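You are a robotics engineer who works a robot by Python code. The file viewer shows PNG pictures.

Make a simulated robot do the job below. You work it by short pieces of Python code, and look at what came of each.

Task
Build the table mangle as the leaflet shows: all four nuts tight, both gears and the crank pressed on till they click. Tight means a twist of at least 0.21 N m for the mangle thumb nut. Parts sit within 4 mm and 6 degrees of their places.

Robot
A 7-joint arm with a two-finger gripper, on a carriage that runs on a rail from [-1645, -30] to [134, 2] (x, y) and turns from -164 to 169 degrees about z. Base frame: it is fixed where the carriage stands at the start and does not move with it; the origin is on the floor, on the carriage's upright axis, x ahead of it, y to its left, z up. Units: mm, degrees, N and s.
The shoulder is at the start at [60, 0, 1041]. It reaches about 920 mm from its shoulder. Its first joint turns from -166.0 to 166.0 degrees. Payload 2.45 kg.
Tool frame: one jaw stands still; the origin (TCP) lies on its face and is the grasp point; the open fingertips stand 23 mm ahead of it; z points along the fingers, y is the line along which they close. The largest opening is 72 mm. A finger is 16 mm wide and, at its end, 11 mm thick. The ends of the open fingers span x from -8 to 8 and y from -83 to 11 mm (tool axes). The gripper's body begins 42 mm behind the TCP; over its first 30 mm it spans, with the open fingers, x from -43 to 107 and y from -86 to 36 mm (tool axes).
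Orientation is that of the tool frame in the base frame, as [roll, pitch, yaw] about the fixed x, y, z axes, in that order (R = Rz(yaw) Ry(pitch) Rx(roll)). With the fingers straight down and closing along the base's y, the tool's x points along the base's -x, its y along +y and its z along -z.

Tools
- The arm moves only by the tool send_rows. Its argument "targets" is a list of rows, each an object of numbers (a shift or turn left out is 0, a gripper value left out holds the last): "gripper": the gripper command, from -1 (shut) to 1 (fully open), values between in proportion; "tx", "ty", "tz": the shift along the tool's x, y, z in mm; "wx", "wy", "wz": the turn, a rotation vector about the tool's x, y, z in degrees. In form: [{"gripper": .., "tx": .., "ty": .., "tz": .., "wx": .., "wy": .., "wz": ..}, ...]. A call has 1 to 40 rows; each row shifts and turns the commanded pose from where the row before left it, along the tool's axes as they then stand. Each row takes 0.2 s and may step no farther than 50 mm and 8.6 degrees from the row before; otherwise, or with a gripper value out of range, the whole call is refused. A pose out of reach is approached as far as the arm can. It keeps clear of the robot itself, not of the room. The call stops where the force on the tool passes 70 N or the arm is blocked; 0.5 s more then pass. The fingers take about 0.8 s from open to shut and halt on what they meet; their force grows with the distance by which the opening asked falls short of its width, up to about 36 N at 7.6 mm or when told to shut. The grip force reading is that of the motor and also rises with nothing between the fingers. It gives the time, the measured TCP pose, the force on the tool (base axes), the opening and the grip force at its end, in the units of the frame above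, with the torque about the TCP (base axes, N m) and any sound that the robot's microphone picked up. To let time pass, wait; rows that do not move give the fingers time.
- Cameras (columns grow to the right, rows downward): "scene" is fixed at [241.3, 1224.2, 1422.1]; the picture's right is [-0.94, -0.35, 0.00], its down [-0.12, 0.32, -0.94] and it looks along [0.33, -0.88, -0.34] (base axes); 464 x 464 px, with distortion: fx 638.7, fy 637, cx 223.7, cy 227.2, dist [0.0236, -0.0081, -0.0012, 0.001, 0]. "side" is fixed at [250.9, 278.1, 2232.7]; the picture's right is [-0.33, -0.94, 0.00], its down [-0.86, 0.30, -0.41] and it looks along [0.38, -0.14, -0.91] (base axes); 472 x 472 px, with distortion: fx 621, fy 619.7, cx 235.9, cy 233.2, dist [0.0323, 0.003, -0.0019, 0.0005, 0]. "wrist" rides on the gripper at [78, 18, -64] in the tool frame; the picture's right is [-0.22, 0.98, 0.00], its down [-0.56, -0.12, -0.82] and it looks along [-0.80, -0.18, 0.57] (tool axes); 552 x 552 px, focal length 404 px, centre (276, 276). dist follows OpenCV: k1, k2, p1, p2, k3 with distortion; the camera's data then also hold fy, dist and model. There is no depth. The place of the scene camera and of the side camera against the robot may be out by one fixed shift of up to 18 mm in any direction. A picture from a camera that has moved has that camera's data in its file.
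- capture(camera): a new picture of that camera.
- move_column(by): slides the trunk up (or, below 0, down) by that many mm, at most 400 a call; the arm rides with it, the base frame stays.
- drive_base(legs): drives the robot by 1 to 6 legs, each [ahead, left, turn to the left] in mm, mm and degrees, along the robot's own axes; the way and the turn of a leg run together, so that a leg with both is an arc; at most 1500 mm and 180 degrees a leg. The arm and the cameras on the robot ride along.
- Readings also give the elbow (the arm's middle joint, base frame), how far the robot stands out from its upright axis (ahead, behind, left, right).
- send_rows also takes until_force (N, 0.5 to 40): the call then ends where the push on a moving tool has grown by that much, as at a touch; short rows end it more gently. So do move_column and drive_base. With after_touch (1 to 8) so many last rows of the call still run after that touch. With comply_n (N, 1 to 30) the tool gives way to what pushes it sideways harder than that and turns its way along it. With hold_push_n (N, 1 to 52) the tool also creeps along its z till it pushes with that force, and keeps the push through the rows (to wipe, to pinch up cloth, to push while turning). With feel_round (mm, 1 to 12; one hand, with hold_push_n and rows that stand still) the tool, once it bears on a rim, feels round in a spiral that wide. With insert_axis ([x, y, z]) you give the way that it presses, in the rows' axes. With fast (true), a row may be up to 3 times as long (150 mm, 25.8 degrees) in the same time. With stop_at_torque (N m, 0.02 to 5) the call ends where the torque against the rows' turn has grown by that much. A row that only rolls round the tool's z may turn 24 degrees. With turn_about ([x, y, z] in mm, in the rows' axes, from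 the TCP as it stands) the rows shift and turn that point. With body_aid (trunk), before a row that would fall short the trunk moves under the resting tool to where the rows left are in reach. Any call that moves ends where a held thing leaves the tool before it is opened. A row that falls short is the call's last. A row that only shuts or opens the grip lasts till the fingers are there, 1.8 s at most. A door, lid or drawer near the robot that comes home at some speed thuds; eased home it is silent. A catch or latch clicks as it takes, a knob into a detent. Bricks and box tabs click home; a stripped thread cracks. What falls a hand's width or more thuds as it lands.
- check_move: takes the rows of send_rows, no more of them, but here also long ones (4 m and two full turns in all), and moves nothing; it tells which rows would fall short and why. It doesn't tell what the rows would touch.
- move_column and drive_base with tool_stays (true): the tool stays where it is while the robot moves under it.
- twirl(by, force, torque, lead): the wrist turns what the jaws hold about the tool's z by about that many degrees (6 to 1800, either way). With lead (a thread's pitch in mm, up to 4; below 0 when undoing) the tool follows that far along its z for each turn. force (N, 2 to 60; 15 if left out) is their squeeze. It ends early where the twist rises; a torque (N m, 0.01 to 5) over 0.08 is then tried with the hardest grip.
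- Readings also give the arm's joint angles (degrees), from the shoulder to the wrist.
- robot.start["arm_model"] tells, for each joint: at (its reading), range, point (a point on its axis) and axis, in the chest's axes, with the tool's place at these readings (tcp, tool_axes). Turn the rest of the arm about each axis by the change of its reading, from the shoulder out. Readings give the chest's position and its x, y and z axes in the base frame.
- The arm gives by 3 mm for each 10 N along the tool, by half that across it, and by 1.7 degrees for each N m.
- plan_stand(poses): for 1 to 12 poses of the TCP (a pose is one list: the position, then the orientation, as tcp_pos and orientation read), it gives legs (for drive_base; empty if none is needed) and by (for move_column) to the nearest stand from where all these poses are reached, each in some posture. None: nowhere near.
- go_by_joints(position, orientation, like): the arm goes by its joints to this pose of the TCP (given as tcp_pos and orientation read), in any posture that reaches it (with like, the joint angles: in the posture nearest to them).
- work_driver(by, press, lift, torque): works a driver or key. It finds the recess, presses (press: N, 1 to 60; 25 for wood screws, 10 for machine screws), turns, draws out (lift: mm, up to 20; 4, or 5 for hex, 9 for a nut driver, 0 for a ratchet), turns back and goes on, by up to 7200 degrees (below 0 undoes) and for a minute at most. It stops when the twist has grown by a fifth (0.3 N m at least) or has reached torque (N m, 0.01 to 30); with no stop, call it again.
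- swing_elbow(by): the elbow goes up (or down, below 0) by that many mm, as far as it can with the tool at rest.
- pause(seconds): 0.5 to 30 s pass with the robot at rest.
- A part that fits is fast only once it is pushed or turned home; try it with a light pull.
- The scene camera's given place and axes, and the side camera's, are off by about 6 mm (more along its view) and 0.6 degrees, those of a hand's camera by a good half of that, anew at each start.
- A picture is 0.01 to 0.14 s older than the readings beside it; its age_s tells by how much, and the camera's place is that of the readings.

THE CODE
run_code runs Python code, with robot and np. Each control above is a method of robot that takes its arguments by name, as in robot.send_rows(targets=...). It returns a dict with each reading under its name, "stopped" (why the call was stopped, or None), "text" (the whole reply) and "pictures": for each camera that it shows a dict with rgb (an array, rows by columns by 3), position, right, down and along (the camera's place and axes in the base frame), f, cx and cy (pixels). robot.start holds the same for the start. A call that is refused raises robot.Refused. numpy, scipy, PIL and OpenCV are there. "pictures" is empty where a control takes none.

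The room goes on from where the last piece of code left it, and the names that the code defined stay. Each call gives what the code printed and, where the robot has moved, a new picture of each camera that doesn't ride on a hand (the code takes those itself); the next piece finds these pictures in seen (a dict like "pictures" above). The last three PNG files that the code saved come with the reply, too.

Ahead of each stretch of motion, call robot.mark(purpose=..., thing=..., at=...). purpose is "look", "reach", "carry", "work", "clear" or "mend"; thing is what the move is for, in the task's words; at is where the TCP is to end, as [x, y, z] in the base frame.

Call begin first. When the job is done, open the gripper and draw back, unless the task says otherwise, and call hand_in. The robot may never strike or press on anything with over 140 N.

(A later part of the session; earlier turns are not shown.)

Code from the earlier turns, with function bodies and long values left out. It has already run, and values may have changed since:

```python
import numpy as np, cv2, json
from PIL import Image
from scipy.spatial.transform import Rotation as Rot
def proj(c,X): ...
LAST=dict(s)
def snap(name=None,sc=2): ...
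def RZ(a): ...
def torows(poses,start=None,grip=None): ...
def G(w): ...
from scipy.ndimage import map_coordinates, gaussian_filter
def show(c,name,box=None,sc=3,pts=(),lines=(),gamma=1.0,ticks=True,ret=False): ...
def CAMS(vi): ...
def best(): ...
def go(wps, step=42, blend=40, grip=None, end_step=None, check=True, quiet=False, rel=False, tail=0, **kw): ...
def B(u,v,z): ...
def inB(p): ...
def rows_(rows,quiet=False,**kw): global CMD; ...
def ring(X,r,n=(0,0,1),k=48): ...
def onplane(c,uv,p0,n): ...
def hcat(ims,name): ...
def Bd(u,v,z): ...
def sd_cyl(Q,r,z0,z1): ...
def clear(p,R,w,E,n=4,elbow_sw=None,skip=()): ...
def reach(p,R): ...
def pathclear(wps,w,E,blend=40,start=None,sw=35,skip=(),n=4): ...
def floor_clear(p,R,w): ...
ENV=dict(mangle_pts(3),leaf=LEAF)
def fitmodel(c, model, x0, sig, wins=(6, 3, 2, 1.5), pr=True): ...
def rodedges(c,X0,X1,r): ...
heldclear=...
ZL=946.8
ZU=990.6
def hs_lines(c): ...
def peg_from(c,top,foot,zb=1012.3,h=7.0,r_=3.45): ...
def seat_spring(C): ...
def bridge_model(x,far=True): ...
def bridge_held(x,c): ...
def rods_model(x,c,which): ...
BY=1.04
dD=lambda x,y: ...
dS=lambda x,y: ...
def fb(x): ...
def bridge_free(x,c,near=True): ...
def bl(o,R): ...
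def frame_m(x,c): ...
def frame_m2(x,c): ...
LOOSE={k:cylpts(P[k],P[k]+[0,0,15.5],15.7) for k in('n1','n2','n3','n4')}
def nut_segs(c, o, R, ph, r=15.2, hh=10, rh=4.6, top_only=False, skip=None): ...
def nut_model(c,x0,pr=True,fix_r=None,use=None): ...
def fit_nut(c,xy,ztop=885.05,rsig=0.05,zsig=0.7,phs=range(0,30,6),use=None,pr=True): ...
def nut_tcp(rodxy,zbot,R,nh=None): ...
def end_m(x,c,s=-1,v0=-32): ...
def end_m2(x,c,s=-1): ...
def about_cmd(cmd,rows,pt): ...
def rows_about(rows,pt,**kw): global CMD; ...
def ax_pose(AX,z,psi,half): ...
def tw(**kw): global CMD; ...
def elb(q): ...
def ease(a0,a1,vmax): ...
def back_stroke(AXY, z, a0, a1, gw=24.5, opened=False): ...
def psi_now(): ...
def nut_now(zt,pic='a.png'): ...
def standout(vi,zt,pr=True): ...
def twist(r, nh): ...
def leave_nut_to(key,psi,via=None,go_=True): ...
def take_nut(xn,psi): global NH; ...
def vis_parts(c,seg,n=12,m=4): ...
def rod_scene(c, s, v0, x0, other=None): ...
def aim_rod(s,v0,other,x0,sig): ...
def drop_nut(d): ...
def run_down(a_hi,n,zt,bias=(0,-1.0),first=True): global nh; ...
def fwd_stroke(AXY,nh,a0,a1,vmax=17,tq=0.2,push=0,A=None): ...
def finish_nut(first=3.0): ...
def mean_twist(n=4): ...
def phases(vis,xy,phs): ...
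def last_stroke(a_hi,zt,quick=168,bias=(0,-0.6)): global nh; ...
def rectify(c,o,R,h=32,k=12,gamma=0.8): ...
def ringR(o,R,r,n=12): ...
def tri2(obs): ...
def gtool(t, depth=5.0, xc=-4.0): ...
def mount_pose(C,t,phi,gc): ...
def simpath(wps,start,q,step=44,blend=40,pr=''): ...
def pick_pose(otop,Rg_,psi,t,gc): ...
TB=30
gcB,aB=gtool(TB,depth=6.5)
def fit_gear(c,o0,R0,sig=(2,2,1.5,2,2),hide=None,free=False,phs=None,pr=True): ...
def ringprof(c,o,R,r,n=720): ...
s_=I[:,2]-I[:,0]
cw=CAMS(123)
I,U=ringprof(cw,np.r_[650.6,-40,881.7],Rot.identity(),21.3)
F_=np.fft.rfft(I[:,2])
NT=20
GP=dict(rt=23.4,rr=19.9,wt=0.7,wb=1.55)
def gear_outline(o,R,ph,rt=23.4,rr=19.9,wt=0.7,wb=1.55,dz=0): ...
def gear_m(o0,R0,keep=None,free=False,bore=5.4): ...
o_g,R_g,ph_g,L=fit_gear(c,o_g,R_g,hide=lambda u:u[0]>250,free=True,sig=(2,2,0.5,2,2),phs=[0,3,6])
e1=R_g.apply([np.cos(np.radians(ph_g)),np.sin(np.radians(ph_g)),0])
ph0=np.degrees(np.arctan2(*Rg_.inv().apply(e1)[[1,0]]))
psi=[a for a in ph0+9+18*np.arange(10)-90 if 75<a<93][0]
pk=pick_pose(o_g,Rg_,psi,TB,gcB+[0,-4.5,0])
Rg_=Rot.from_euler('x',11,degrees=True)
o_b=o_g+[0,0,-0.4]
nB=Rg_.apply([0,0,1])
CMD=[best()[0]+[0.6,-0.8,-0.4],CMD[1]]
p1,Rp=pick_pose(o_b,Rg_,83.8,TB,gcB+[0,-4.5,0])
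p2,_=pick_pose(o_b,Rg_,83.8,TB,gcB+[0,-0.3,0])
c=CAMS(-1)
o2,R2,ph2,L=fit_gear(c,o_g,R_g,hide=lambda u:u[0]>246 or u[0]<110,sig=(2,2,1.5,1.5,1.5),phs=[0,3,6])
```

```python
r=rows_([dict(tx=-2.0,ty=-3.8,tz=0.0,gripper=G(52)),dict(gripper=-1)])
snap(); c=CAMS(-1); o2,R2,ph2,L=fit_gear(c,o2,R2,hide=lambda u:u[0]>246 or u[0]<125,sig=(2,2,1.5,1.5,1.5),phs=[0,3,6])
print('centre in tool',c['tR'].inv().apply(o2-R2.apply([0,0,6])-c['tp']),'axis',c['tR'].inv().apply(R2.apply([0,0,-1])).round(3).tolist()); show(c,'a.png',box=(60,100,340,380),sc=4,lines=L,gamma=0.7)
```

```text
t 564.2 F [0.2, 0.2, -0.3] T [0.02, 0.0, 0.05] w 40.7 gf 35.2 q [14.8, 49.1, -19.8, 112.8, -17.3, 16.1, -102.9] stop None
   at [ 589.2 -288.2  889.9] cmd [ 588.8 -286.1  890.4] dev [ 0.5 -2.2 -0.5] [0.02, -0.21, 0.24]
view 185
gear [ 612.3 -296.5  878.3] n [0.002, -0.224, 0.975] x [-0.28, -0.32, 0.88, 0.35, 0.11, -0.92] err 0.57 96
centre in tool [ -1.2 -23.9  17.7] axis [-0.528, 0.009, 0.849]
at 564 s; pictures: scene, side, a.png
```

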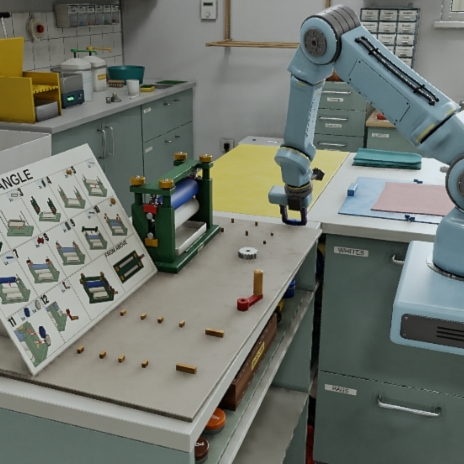

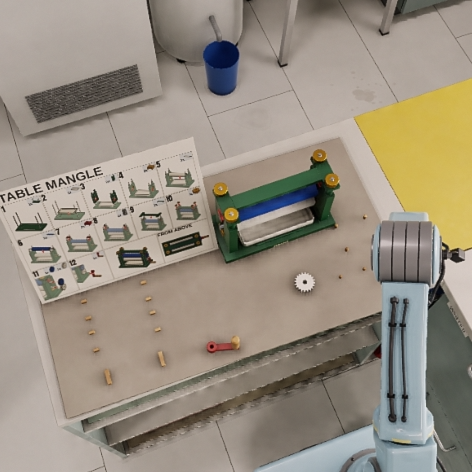

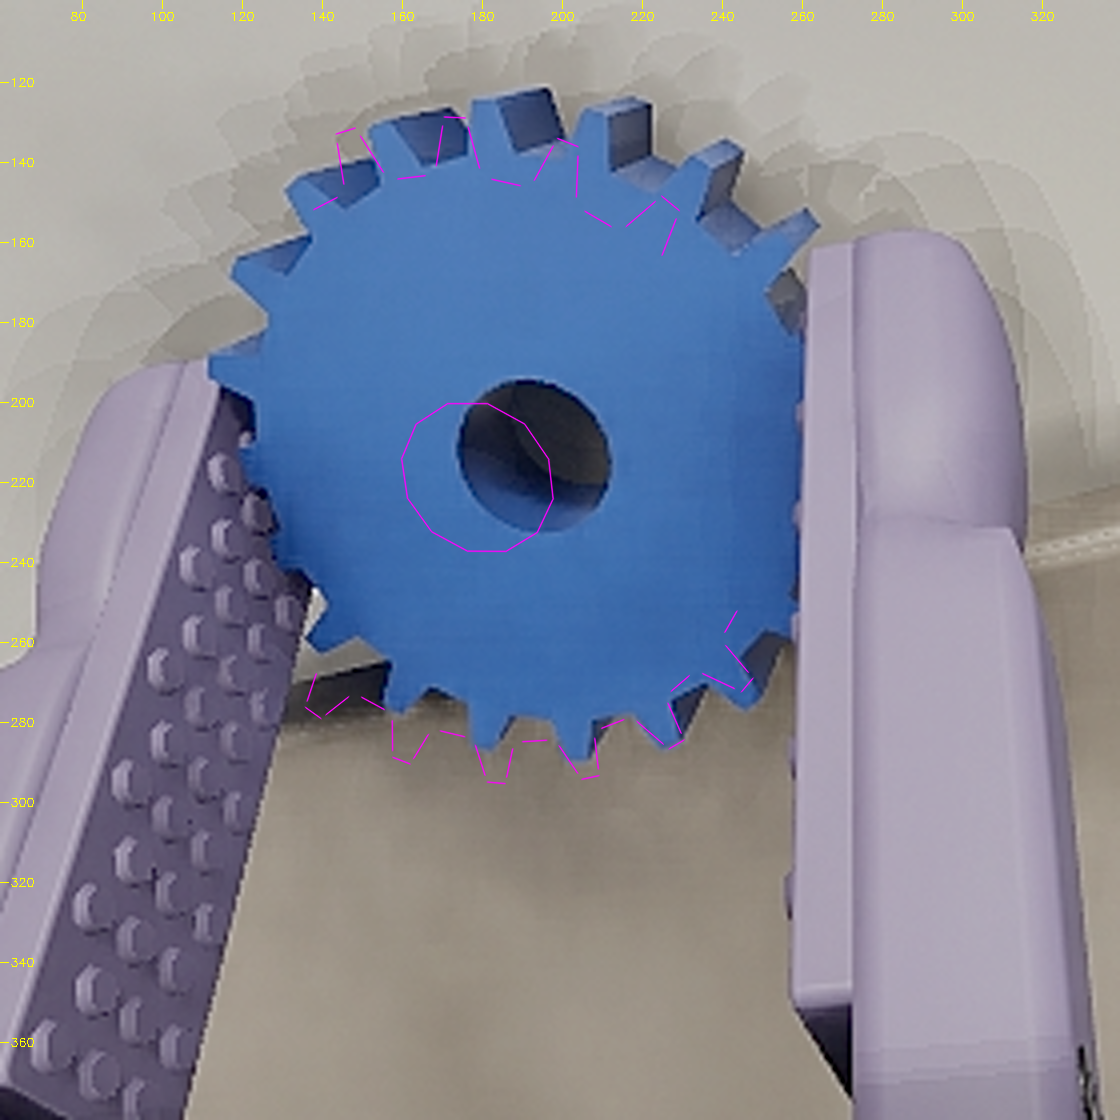

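```python
o0=onplane(c,(193,213.5),o2,R2.apply([0,0,1]))
hideG=lambda u:u[0]>250 or (u[0]<140 and u[1]>185)
o2,R2,ph2,L=fit_gear(c,o0,R2,hide=hideG,sig=(2,2,2,2.5,2.5))
o2,R2,ph2,L=fit_gear(c,o2,R2,hide=hideG,sig=(2,2,2,2.5,2.5),phs=[ph2])
GH=(c['tR'].inv().apply(o2-c['tp']),c['tR'].inv()*R2,ph2)   # outer face centre, axes (z outwards), phase
gcH=GH[0]-GH[1].apply([0,0,6]); aH=GH[1].apply([0,0,-1]); print(gcH,aH.round(3).tolist(),np.degrees(np.arctan2(-aH[0],aH[2])))
# check of the tilt by the far outline of the inner face
Vb=gear_outline(o2,R2,ph2,dz=-12,**GP)
show(c,'a.png',box=(100,110,290,300),sc=6,lines=L+[Vb],gamma=0.7)
```

```text
gear [ 608.5 -296.2  876.7] n [-0.015, -0.222, 0.975] x [0.68, 0.75, -1.5, -0.12, -1.02, 4.63] err 0.27 213
gear [ 608.5 -296.2  876.6] n [-0.02, -0.224, 0.974] x [0.05, 0.03, -0.12, 0.09, -0.29, 4.65] err 0.26 200
[ -1.8 -20.3  19.3] [-0.53, -0.014, 0.848] 32.00492264384772
at 564 s; pictures: a.png
```

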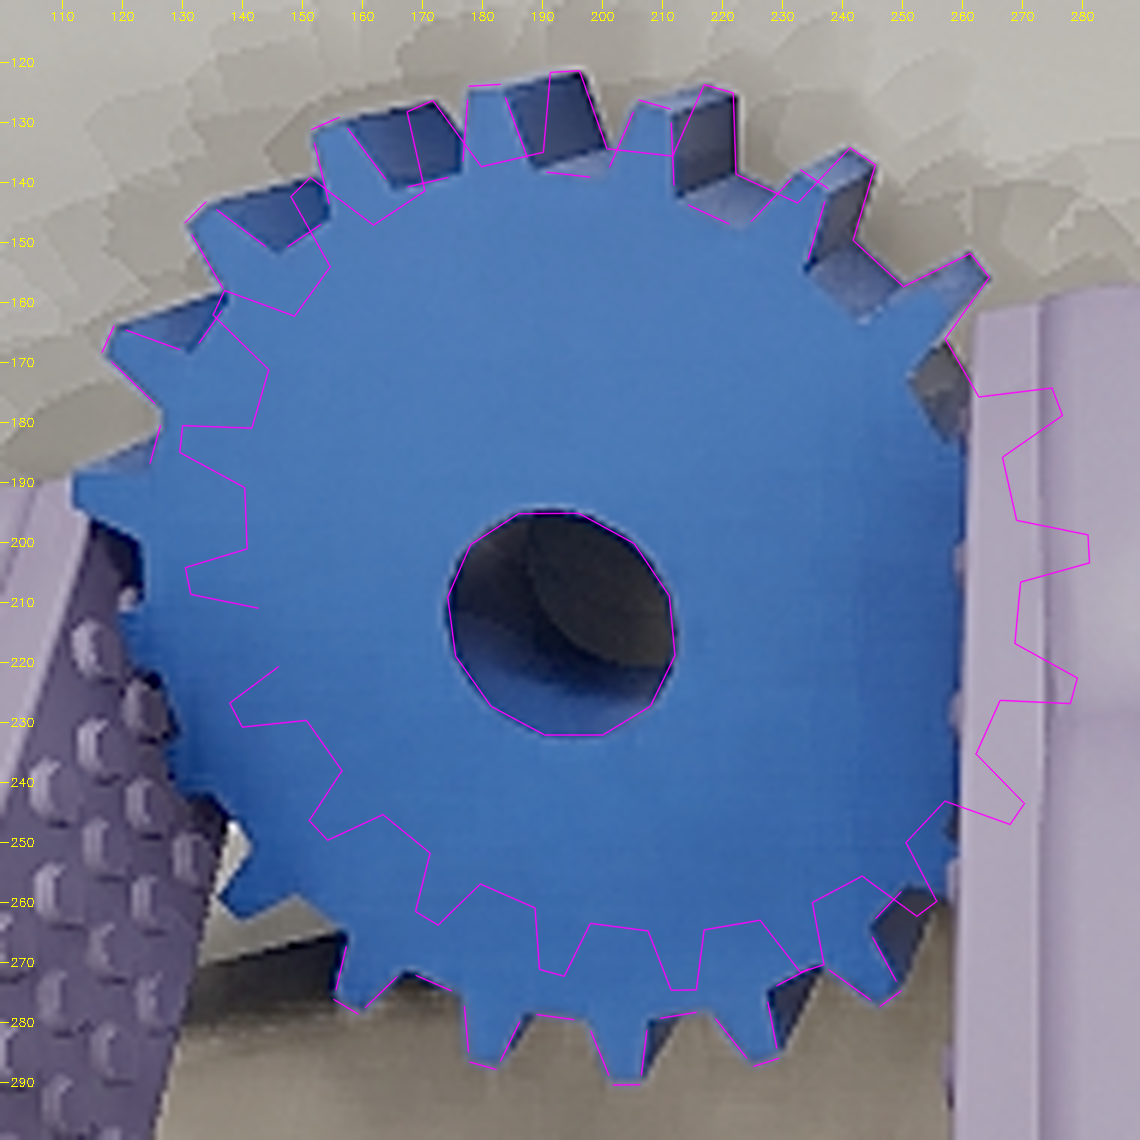

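```python
def shaft_lines(c,v,z,du,lower):
    T=lambda u:B(u+du,v,z); L=[]; n=Bd(1,0,0)
    L+=rodedges(c,T(-126),T(-130.5),7)+rodedges(c,T(-132.5),T(-142),5)
    if lower: L+=rodedges(c,T(-145),T(-157),3.6)+[ring(T(-159),3.2,n)]
    else: L+=[ring(T(-143.5),4.5,n)]
    return L
ims=[]
for vi in(121,122,123,136):
    cc=CAMS(vi); u=proj(cc,B(-140,0,975))[0]; print(vi,u)
    ims.append(show(cc,None,box=(u[0]-45,max(0,u[1]-80),u[0]+45,max(0,u[1]-80)+150),sc=5,lines=shaft_lines(cc,0,ZU,0,False)+shaft_lines(cc,0,ZL,0,True),gamma=0.7,ret=True))
hcat(ims,'a.png')
```

```text
121 [151.4  81.4]
122 [141.1  68.7]
123 [134.6 -19.7]
136 [320.6 -34.5]
at 564 s; pictures: a.png
```

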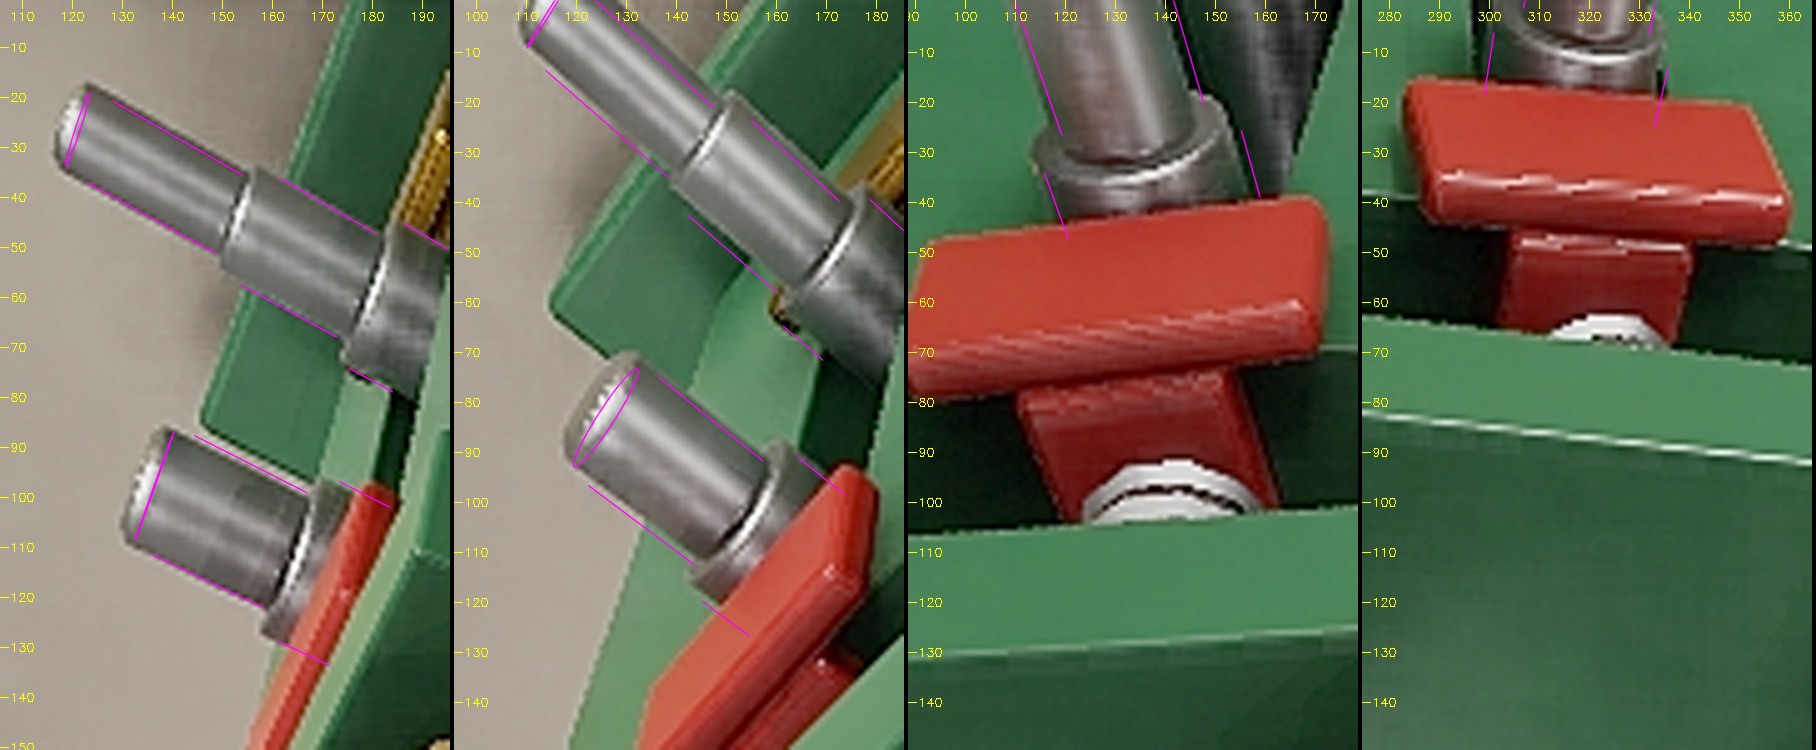

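```python
def mount2(C,phi,gc,at):
    a=Bd(1,0,0); upv=np.array([0,0,1.]); side=np.cross(a,upv); xg=np.cos(np.radians(phi))*upv+np.sin(np.radians(phi))*side; yg=np.cross(a,xg)
    e3=np.array(at)/np.linalg.norm(at); e2=np.array([0,1.,0])-e3[1]*e3; e2/=np.linalg.norm(e2); e1=np.cross(e2,e3)
    R=Rot.from_matrix(np.c_[xg,yg,a]@np.c_[e1,e2,e3].T); return np.array(C)-R.apply(gc),R
aH=np.array([-0.527,-0.005,0.85]); PHI=172
mp=mount2(B(-160,0,ZU),PHI,gcH,aH); print(mp[0],reach(*mp),floor_clear(*mp,41))
LOOSE.pop('gb',None)
p0=CMD[0]; wps=[(p0+[0,0,55],CMD[1]),(mp[0]+[-70,-30,5],Rot.concatenate([mp[1],mp[1],mp[1],mp[1],CMD[1]]).mean()),(mp[0]+[-8,-12,0],mp[1]),mp]
HELD=(GH[0],GH[1]); gparts={'gear':lambda Q:sd_cyl(Q,23.5,-12,0)}
pathclear(wps,41,dict(ENV,**LOOSE),blend=35,sw=None); heldclear(wps,gparts,dict(ENV,**LOOSE),blend=35)
q=simpath(wps,tuple(CMD),np.array(LAST['joint angles']),step=40,blend=35,pr='mount'); mf=mount2(B(-135,0,ZU),PHI,gcH,aH); simpath([mf],mp,q,pr='home'); print(clear(*mf,41,dict(ENV,**LOOSE),n=6))
```

```text
[ 803.2 -201.   996.4] 703 63.68342262754959
   clear [(17, ('fix', 'rollB'), np.float64(1.0)), (17, ('mov', 'rollB'), np.float64(1.0)), (28, ('mov', 'cheekR'), np.float64(1.0)), (29, ('fix', 'cheekR'), np.float64(1.0))] reach 703
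   held clear [(10.2, ('gear', 'rollB'), np.float64(1.0)), (13.3, ('gear', 'rollW'), np.float64(1.0)), (28.6, ('gear', 'cheekR'), np.float64(1.0)), (31.9, ('gear', 'springs'), np.float64(1.0)), (33.2, ('gear', 'bridge'), np.float64(1.0))]
   mount [  41.   73.   30.   46.  -10.  108. -161.] margin j7 10 min|j6| 19 elbow [ 503. -243. 1189.] rows 15 max dq 9.0
   home [  41.   71.   31.   52.   -7.  102. -158.] margin j7 13 min|j6| 102 elbow [ 502. -239. 1206.] rows 2 max dq 3.0
[(3, 'mov', 'cheekR'), (4, 'fix', 'cheekR'), (14, 'fix', 'rollB'), (14, 'mov', 'rollB'), (23, 'mov', 'springs'), (27, 'fix', 'springs')]
at 564 s; pictures: none, as the robot has not moved
```

```python
robot.mark(purpose='carry',thing='blue gear',at=mp[0].tolist())
r=go(wps,step=40,blend=35,end_step=5); print(LAST['elbow'])
snap(); c=CAMS(-1)
def cheek_face(u=-125):
    T=lambda v,z:B(u,v,z); return [[T(-45,887.3),T(-45,1010.2)],[T(45,887.3),T(45,1010.2)],[T(-45,887.3),T(45,887.3)],[T(-45,1010.2),T(45,1010.2)],[T(-8,935),T(-8,1010)],[T(8,935),T(8,1010)]]
show(c,'a.png',sc=2,lines=shaft_lines(c,0,ZU,0,False)+shaft_lines(c,0,ZL,0,True)+cheek_face(),gamma=0.7)
```

```text
t 567.9 F [0.1, 0.3, -0.6] T [0.0, 0.02, 0.0] w 40.4 gf 34.3 q [40.2, 74.3, 29.7, 43.5, -11.1, 110.0, -161.6] stop None
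   at [ 805.5 -204.   995.6] cmd [ 803.2 -201.   996.4] dev [ 2.3 -3.  -0.7] [0.09, 0.05, 0.07]
   to aim [ 2.3 -3.  -0.7] [0.09, 0.05, 0.07] rows 16
[508.7, -240.3, 1184.6]
view 186
at 568 s; pictures: scene, side, a.png
```

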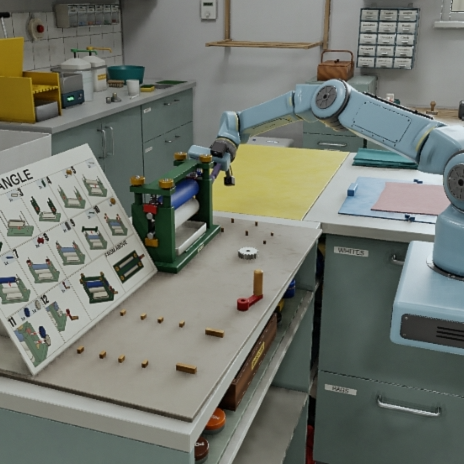

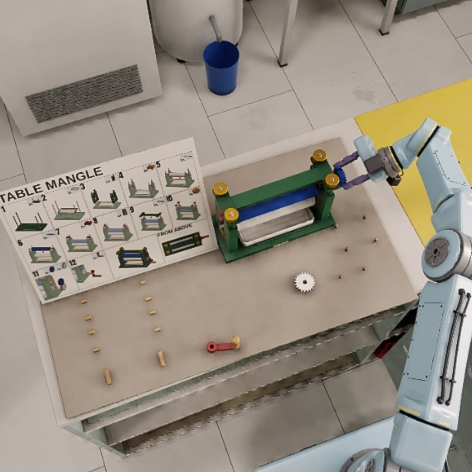

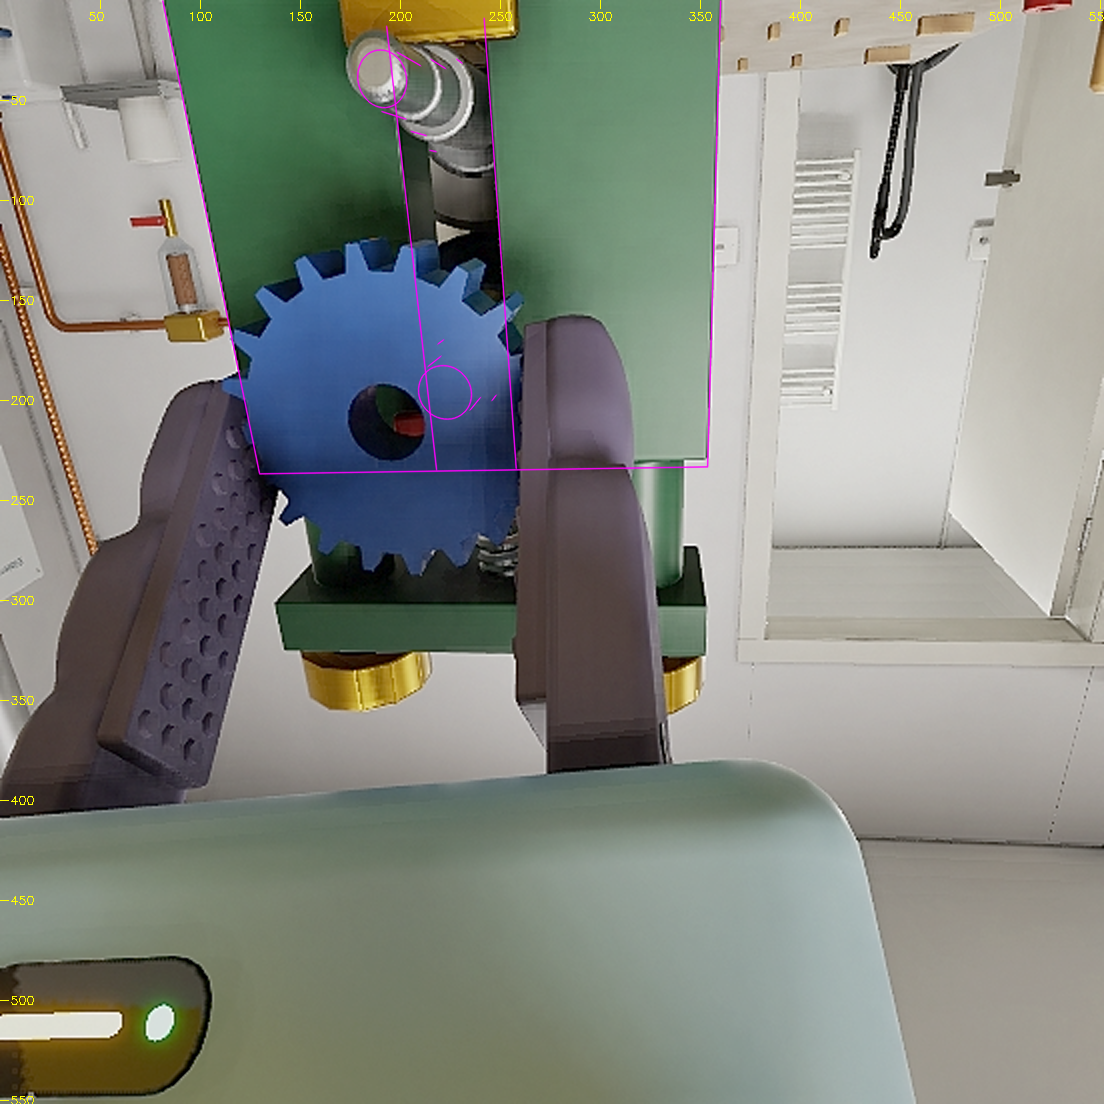

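```python
def gear_in_hand(c,GH,sig=(1,1,1,2,2),hide=hideG):
    o=c['tp']+c['tR'].apply(GH[0]); R=c['tR']*GH[1]; o,R,ph,L=fit_gear(c,o,R,hide=hide,sig=sig,phs=[GH[2]-3,GH[2],GH[2]+3],pr=False); o,R,ph,L=fit_gear(c,o,R,hide=hide,sig=sig,phs=[ph])
    G_=(c['tR'].inv().apply(o-c['tp']),c['tR'].inv()*R,ph); a=G_[1].apply([0,0,-1]); print('   in tool',G_[0]+6*a,a.round(3).tolist(),'t %.1f'%np.degrees(np.arctan2(-a[0],a[2]))); return G_,o,R,L
GH2,o_h,R_h,Lg=gear_in_hand(c,GH)
def arcN(C,r,a0,a1,n=6):
    a=np.radians(np.linspace(a0,a1,n+1)); Q=np.array(C)+np.outer(r*np.cos(a),Bd(0,1,0))+np.outer(r*np.sin(a),[0,0,1]); return [[Q[i],Q[i+1]] for i in range(n)]
def side_m(x,c):
    # x: frame shift u,v,z ; lower shaft du,dv,dz ; shoulder height ; cheek half width
    T=lambda u,v,z:B(u+x[0],v+x[1],z+x[2]); W=lambda u:B(u+x[0]+x[3],x[1]+x[4],ZL+x[2]+x[5]); h=x[7]
    sg=[[T(-125,-h,945),T(-125,-h,1005)],[T(-125,h,945),T(-125,h,985)],[T(-125,-43,x[6]),T(-125,-32,x[6])],[T(-125,-8,956),T(-125,-8,968)],[T(-125,8,956),T(-125,8,968)]]
    sg+=arcN(W(-158.6),3.55,-60,150,7)+rodedges(c,W(-157),W(-146),3.55)+rodedges(c,W(-142.5),W(-133),4.8)+arcN(W(-131),7,100,230,5)
    return sg
xs=fitmodel(c,lambda x:side_m(x,c),np.r_[0,0,0,0,0,0,1009,44.8],[2,2,2,1.5,.7,.7,1.5,.2],wins=(6,4,2.5,1.5))
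show(c,'a.png',box=(80,0,370,300),sc=5,lines=side_m(xs,c)+Lg,gamma=0.7)
print('gear inner face',inB(o_h-R_h.apply([0,0,12])),'axis',RZ(BY).inv().apply(R_h.apply([0,0,-1])).round(3).tolist())
```

```text
gear [ 826.5 -192.1  989. ] n [0.011, -1.0, 0.01] x [-0.02, -0.05, -0.01, -0.16, 0.06, 7.27] err 0.31 200
   in tool [ -1.  -20.2  19.8] [-0.516, -0.012, 0.856] t 31.1
  edges [0.0, 0.0, -0.1, -0.1, 0.0, -0.3, -0.5, -1.0, -0.6, -0.1, -0.5, -0.8, 0.4, -0.6, 0.9, -0.3, 1.0, 0.5, -0.2, -0.2, -0.2]
  x [-0.63, -0.25, -0.68, -0.77, 0.52, -0.12, 1009.16, 44.81] sd [0.59, 0.13, 0.62, 1.05, 0.26, 0.61, 0.66, 0.17]
gear inner face [-156.9    2.3  988.9] axis [0.008, 1.0, -0.01]
at 568 s; pictures: a.png
```

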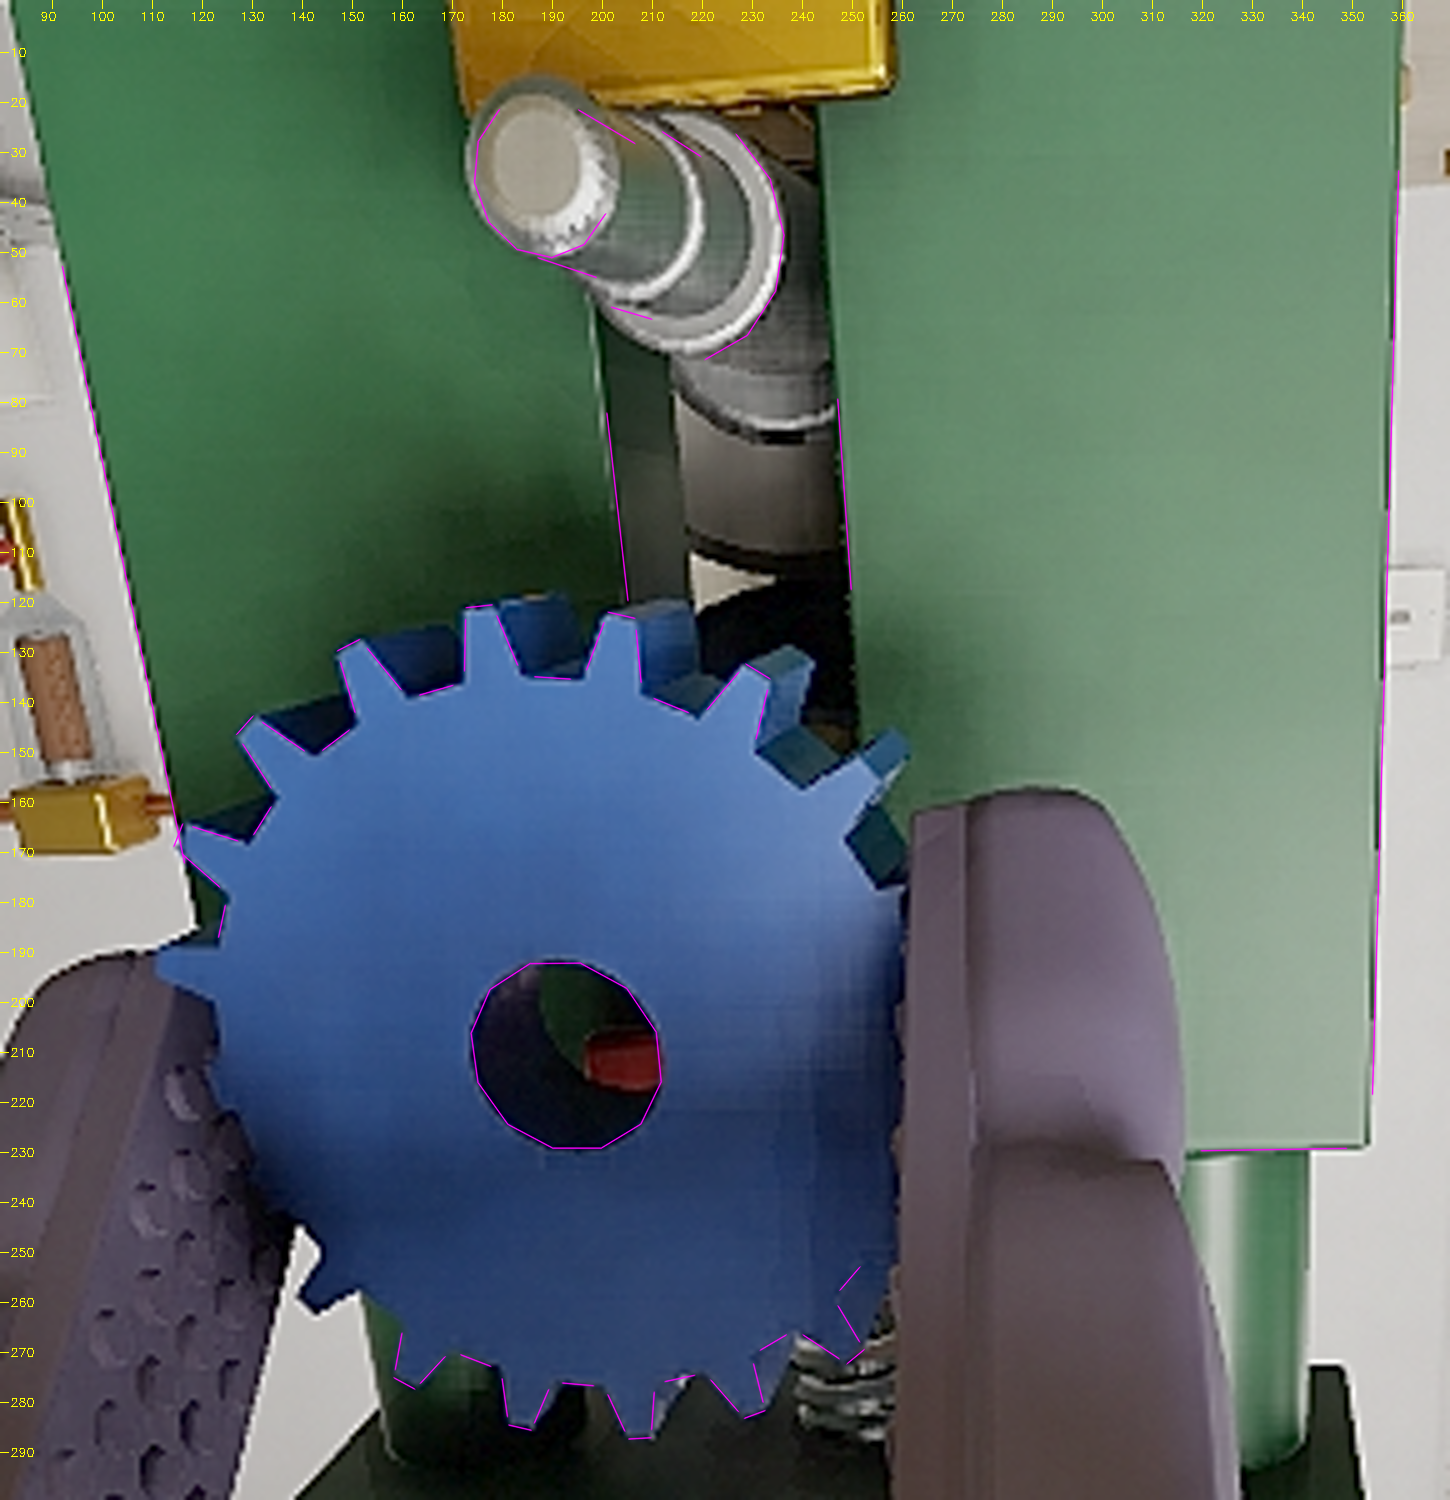

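```python
print(inB(onplane(c,(185.3,30.5),B(-160.2,0,0),Bd(1,0,0))))
GH=GH2; tgt=B(-146.5,0.1,989.5); cur_=o_h-R_h.apply([0,0,12]); d=tgt-cur_; print(d)
dR=Rot.from_rotvec(np.cross(R_h.apply([0,0,-1]),Bd(1,0,0))*0.6); pv=CMD[0]+CMD[1].apply(GH[0]+12*GH[1].apply([0,0,-1]))
def shifted_cmd(d,dR=None,pivot=None):
    if dR is None: return CMD[0]+d,CMD[1]
    return pivot+dR.apply(CMD[0]-pivot)+d,dR*CMD[1]
p1=shifted_cmd(d-4*Bd(1,0,0),dR,pv); p2=shifted_cmd(d,dR,pv)
robot.mark(purpose='carry',thing='blue gear',at=p2[0].tolist())
r=rows_(torows([p1,((p1[0]+p2[0])/2,p2[1]),p2],start=tuple(CMD)),until_force=4)
snap(); c=CAMS(-1); GH2,o_h,R_h,Lg=gear_in_hand(c,GH)
xs=fitmodel(c,lambda x:side_m(x,c)[:5],np.r_[xs[:3],0,0,0,xs[6:]],[2,2,2,1.5,.7,.7,.1,.1],wins=(6,4,2.5,1.5))
fi=o_h-R_h.apply([0,0,12]); print('gear inner face',inB(fi),'rel frame',inB(fi)-xs[:3])
a=show(c,None,box=(165,180,225,240),sc=14,gamma=0.5,ret=True); b=show(c,None,box=(165,180,225,240),sc=14,gamma=0.5,lines=[ring(fi,5.4,Bd(1,0,0)),ring(fi+2.5*Bd(1,0,0),4.75,Bd(1,0,0)),ring(fi+2.5*Bd(1,0,0),4.0,Bd(1,0,0))],ret=True); hcat([a,b],'a.png')
show(c,'b.png',sc=2,gamma=0.7,lines=side_m(xs,c)[:5])
```

```text
[-160.2    0.8  945. ]
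[-2.4 10.4  0.6]
t 568.8 F [-0.1, 0.2, 0.2] T [-0.01, 0.03, 0.01] w 40.4 gf 34.5 q [40.5, 72.7, 30.1, 47.8, -9.0, 106.2, -160.3] stop None
   at [ 802.2 -193.1  996.1] cmd [ 800.9 -190.8  996.8] dev [ 1.3 -2.3 -0.8] [-0.26, -0.02, -0.18]
view 187
gear [ 823.2 -181.2  989.5] n [0.014, -1.0, 0.013] x [0.0, -0.01, 0.0, -0.01, -0.1, 7.28] err 0.32 200
   in tool [ -1.  -20.1  19.9] [-0.514, -0.009, 0.858] t 30.9
  edges [0.0, 0.1, 0.0, -0.2, -0.3]
  x [-0.95, -0.78, -0.1, -0.0, 0.0, -0.0, 1009.16, 44.82] sd [0.33, 0.09, 0.24, 1.5, 0.7, 0.7, 0.1, 0.1]
gear inner face [-146.    -0.8  989.3] rel frame [-145.    -0.1  989.4]
at 569 s; pictures: scene, side, a.png, b.png
```

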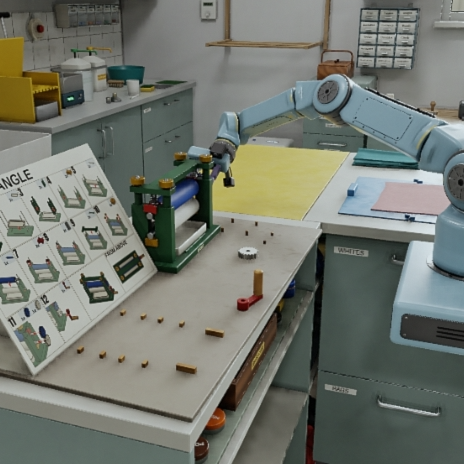

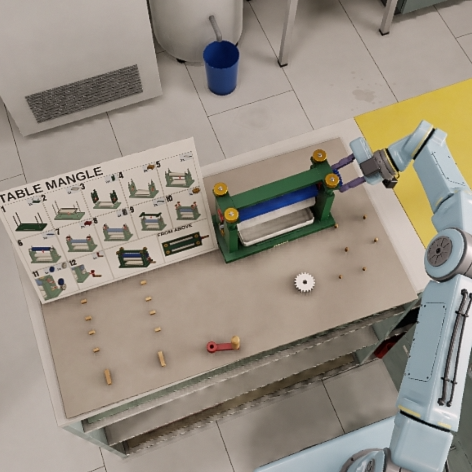

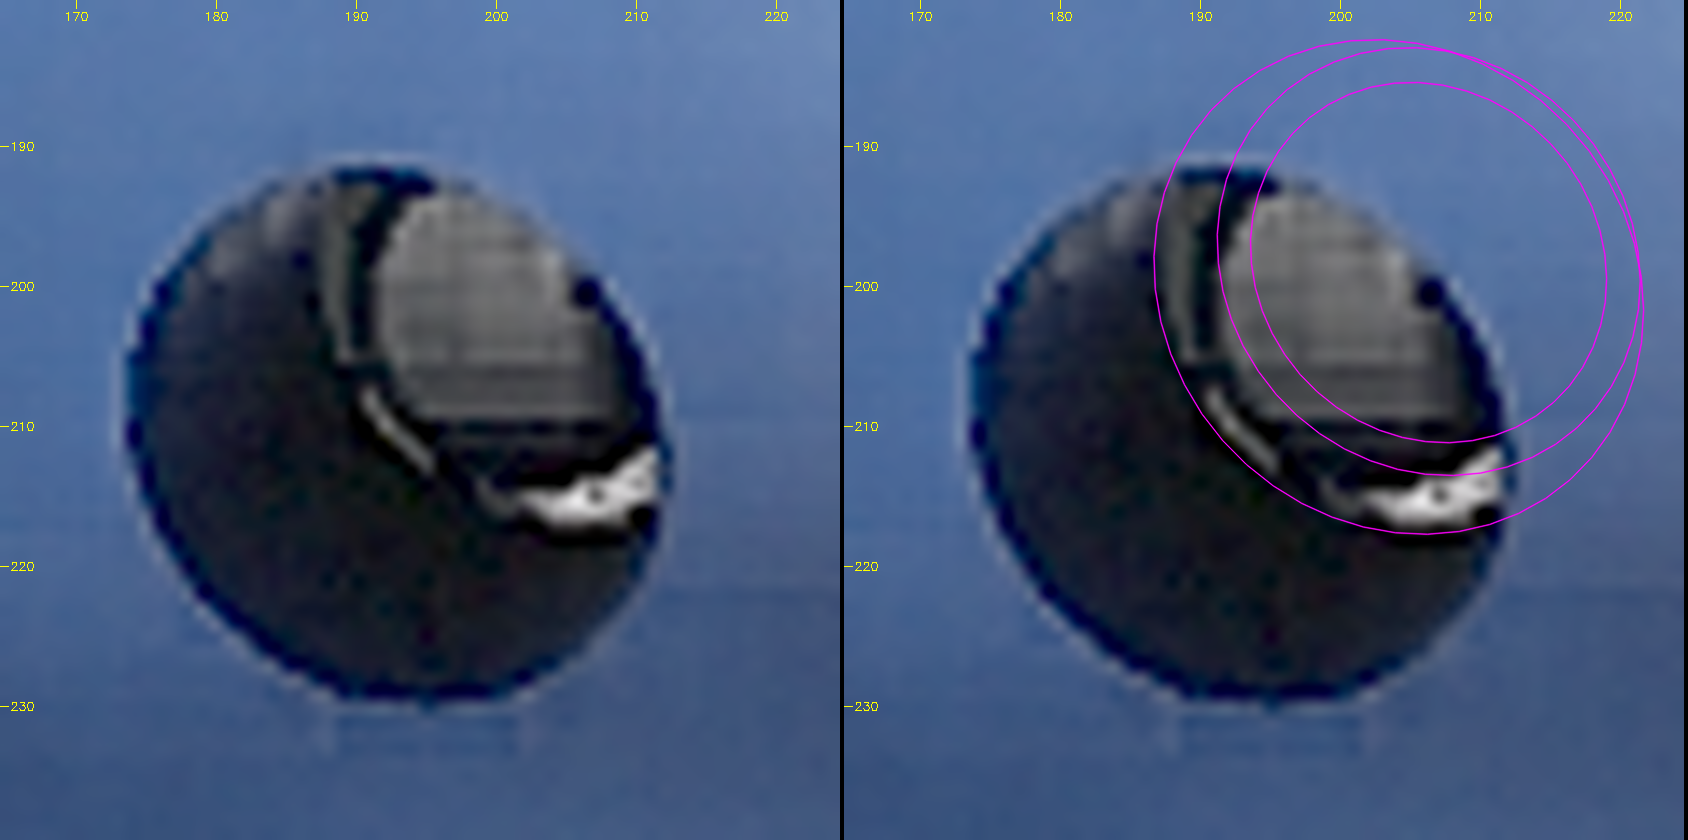

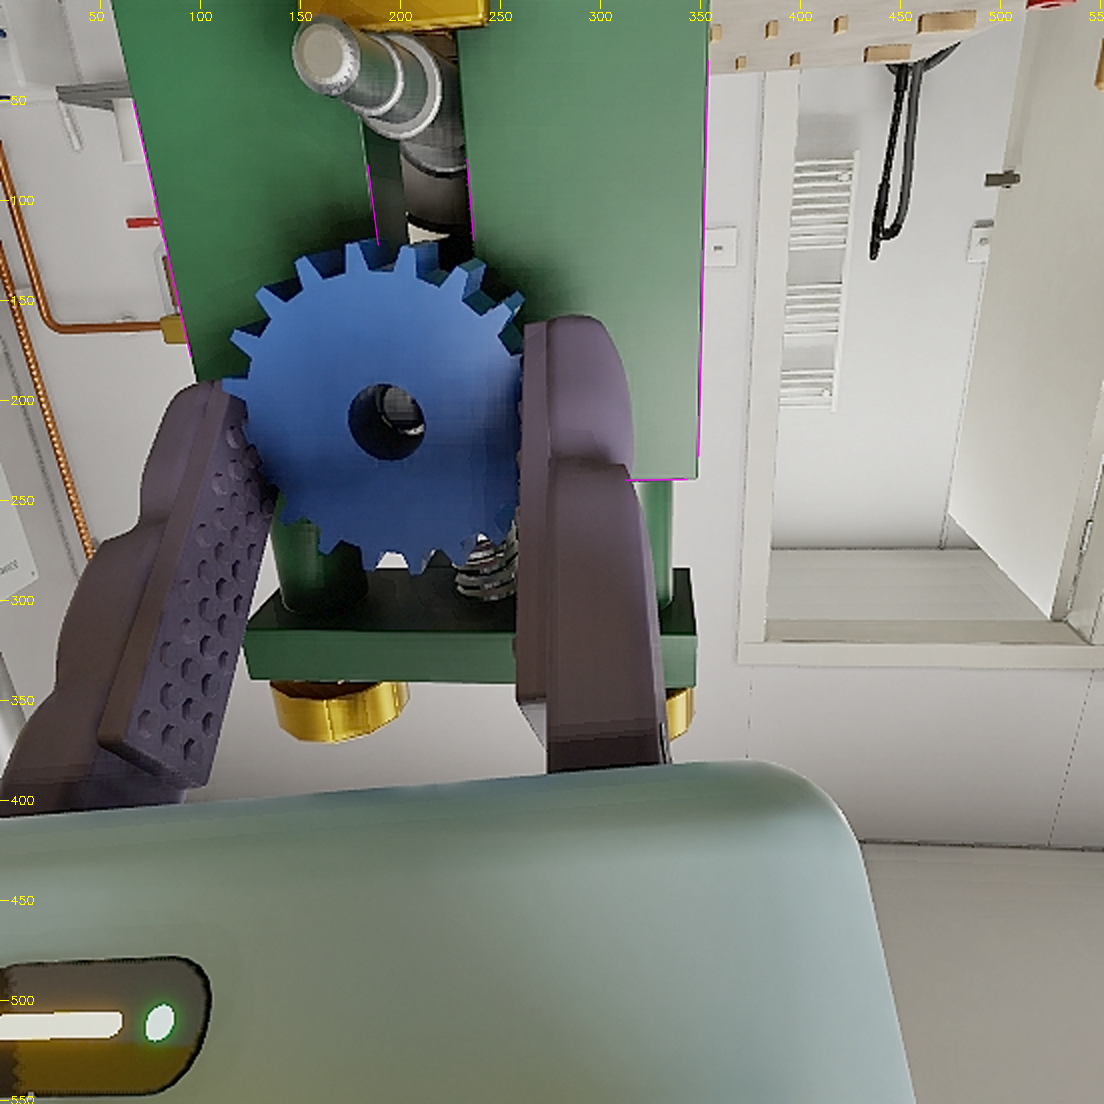

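```python
a_=Bd(1,0,0); p_,R0=CMD; t1=p_+0.7*Bd(0,1,0)+[0,0,0.9]
robot.mark(purpose='work',thing='blue gear',at=(t1+15*a_).tolist())
r=rows_(torows([(t1,R0)]+[(t1+s*a_,R0) for s in(1.5,3.5,6,8.5,11,13,15,17)],start=tuple(CMD)),until_force=8)
def look_gear(z_hint=None):
    global xs
    snap(); c=CAMS(-1); G_,o_h,R_h,Lg=gear_in_hand(c,GH,sig=(2,1,2,2,2))
    xs=fitmodel(c,lambda x:side_m(x,c)[:3],np.r_[xs[:3],0,0,0,xs[6:]],[2,2,2,1.5,.7,.7,.1,.1],wins=(6,4,2.5,1.5),pr=False)
    fi=o_h-R_h.apply([0,0,12]); print('frame',xs[:3].round(1),'gear inner face',inB(fi),'rel frame',inB(fi)-xs[:3]); show(c,'a.png',sc=2,gamma=0.7,lines=side_m(xs,c)[:3]); return G_
GH2=look_gear()
```

```text
t 571.1 F [0.5, -3.2, -0.9] T [0.02, 0.05, -0.19] w 40.4 gf 34.1 q [40.3, 71.6, 30.5, 51.1, -7.0, 103.1, -158.9] stop None
   > heard: snap
   at [ 802.  -178.4  996.2] cmd [ 801.3 -173.8  997.7] dev [ 0.7 -4.6 -1.6] [0.23, 0.26, -0.22]
view 188
gear [ 823.  -166.3  989.5] n [0.014, -1.0, -0.0] x [0.01, 0.02, 0.0, 0.06, -0.07, 7.31] err 0.37 200
   in tool [ -1.1 -20.2  20. ] [-0.518, -0.008, 0.855] t 31.2
frame [-0.8 -1.3 -0.7] gear inner face [-131.1   -0.7  989.5] rel frame [-130.3    0.5  990.2]
at 571 s; pictures: scene, side, a.png
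```

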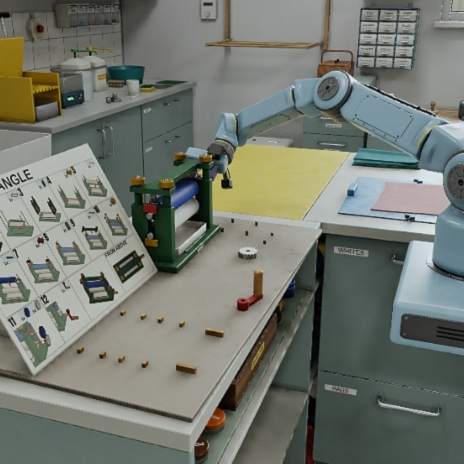

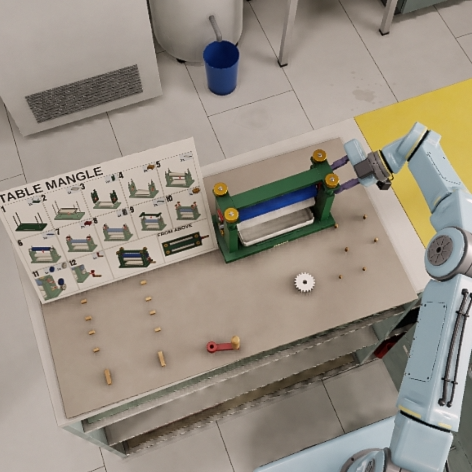

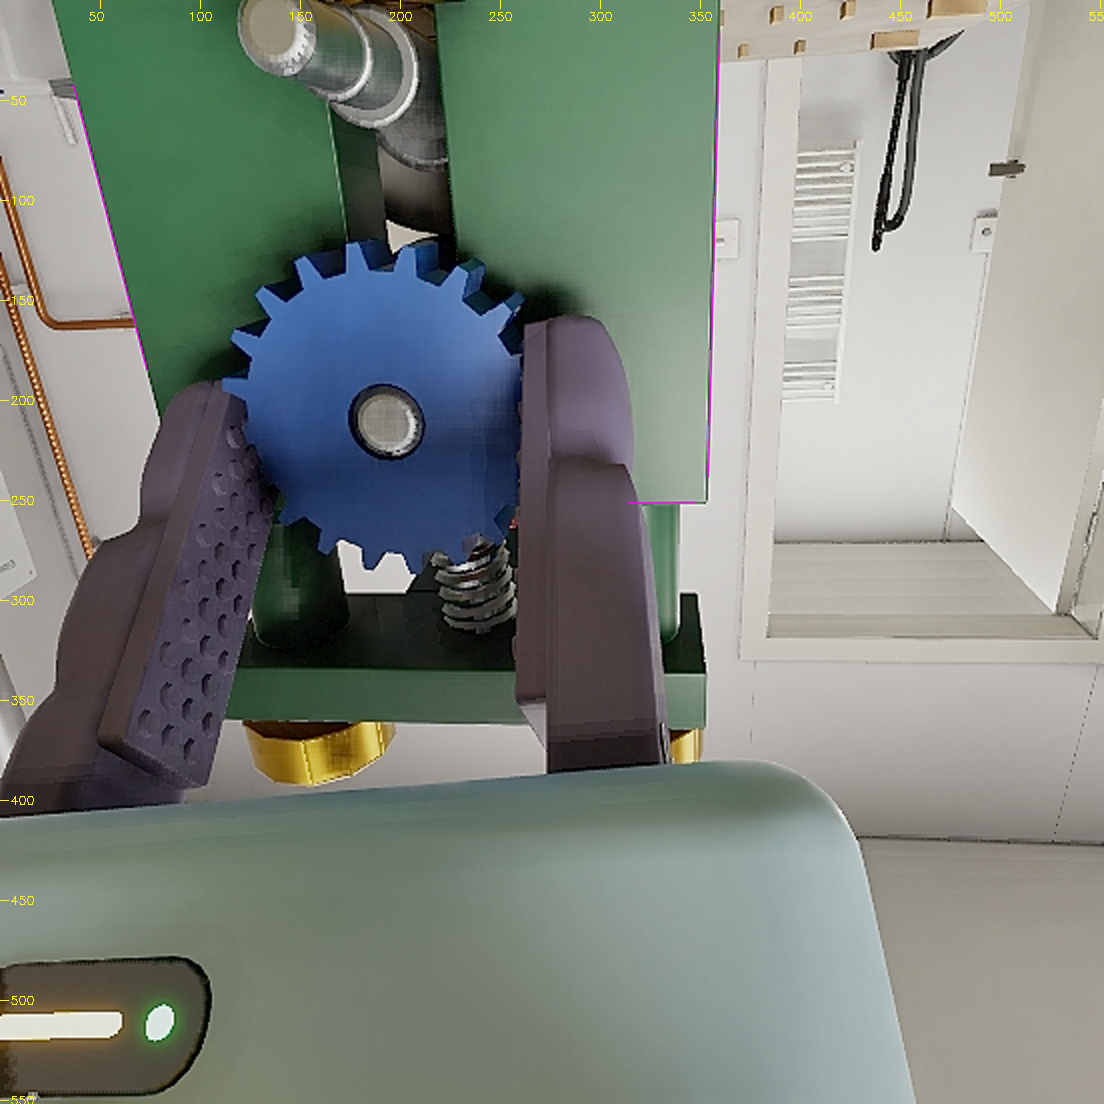

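```python
p_,R0=CMD
robot.mark(purpose='work',thing='blue gear',at=(p_-5*a_).tolist())
r=rows_(torows([(p_-s*a_,R0) for s in(1.5,3,4,5,6)],start=tuple(CMD)),until_force=7.5)
GH2=look_gear()
```

```text
t 572.6 F [-1.4, 3.6, -2.1] T [-0.05, 0.02, 0.01] w 40.4 gf 34.2 q [40.1, 72.0, 30.5, 49.9, -7.9, 104.5, -159.3] stop None
   at [ 803.4 -179.9  997.8] cmd [ 801.4 -179.8  997.7] dev [ 2.  -0.1  0. ] [0.14, 0.4, 0.21]
view 189
gear [ 824.3 -167.7  991.1] n [0.019, -1.0, 0.002] x [0.01, 0.02, 0.0, 0.05, -0.12, 7.31] err 0.35 200
   in tool [ -1.1 -20.2  20. ] [-0.517, -0.01, 0.856] t 31.2
frame [-1.4 -0.6  0.4] gear inner face [-132.5    0.4  991.1] rel frame [-131.1    1.   990.7]
at 573 s; pictures: scene, side, a.png
```

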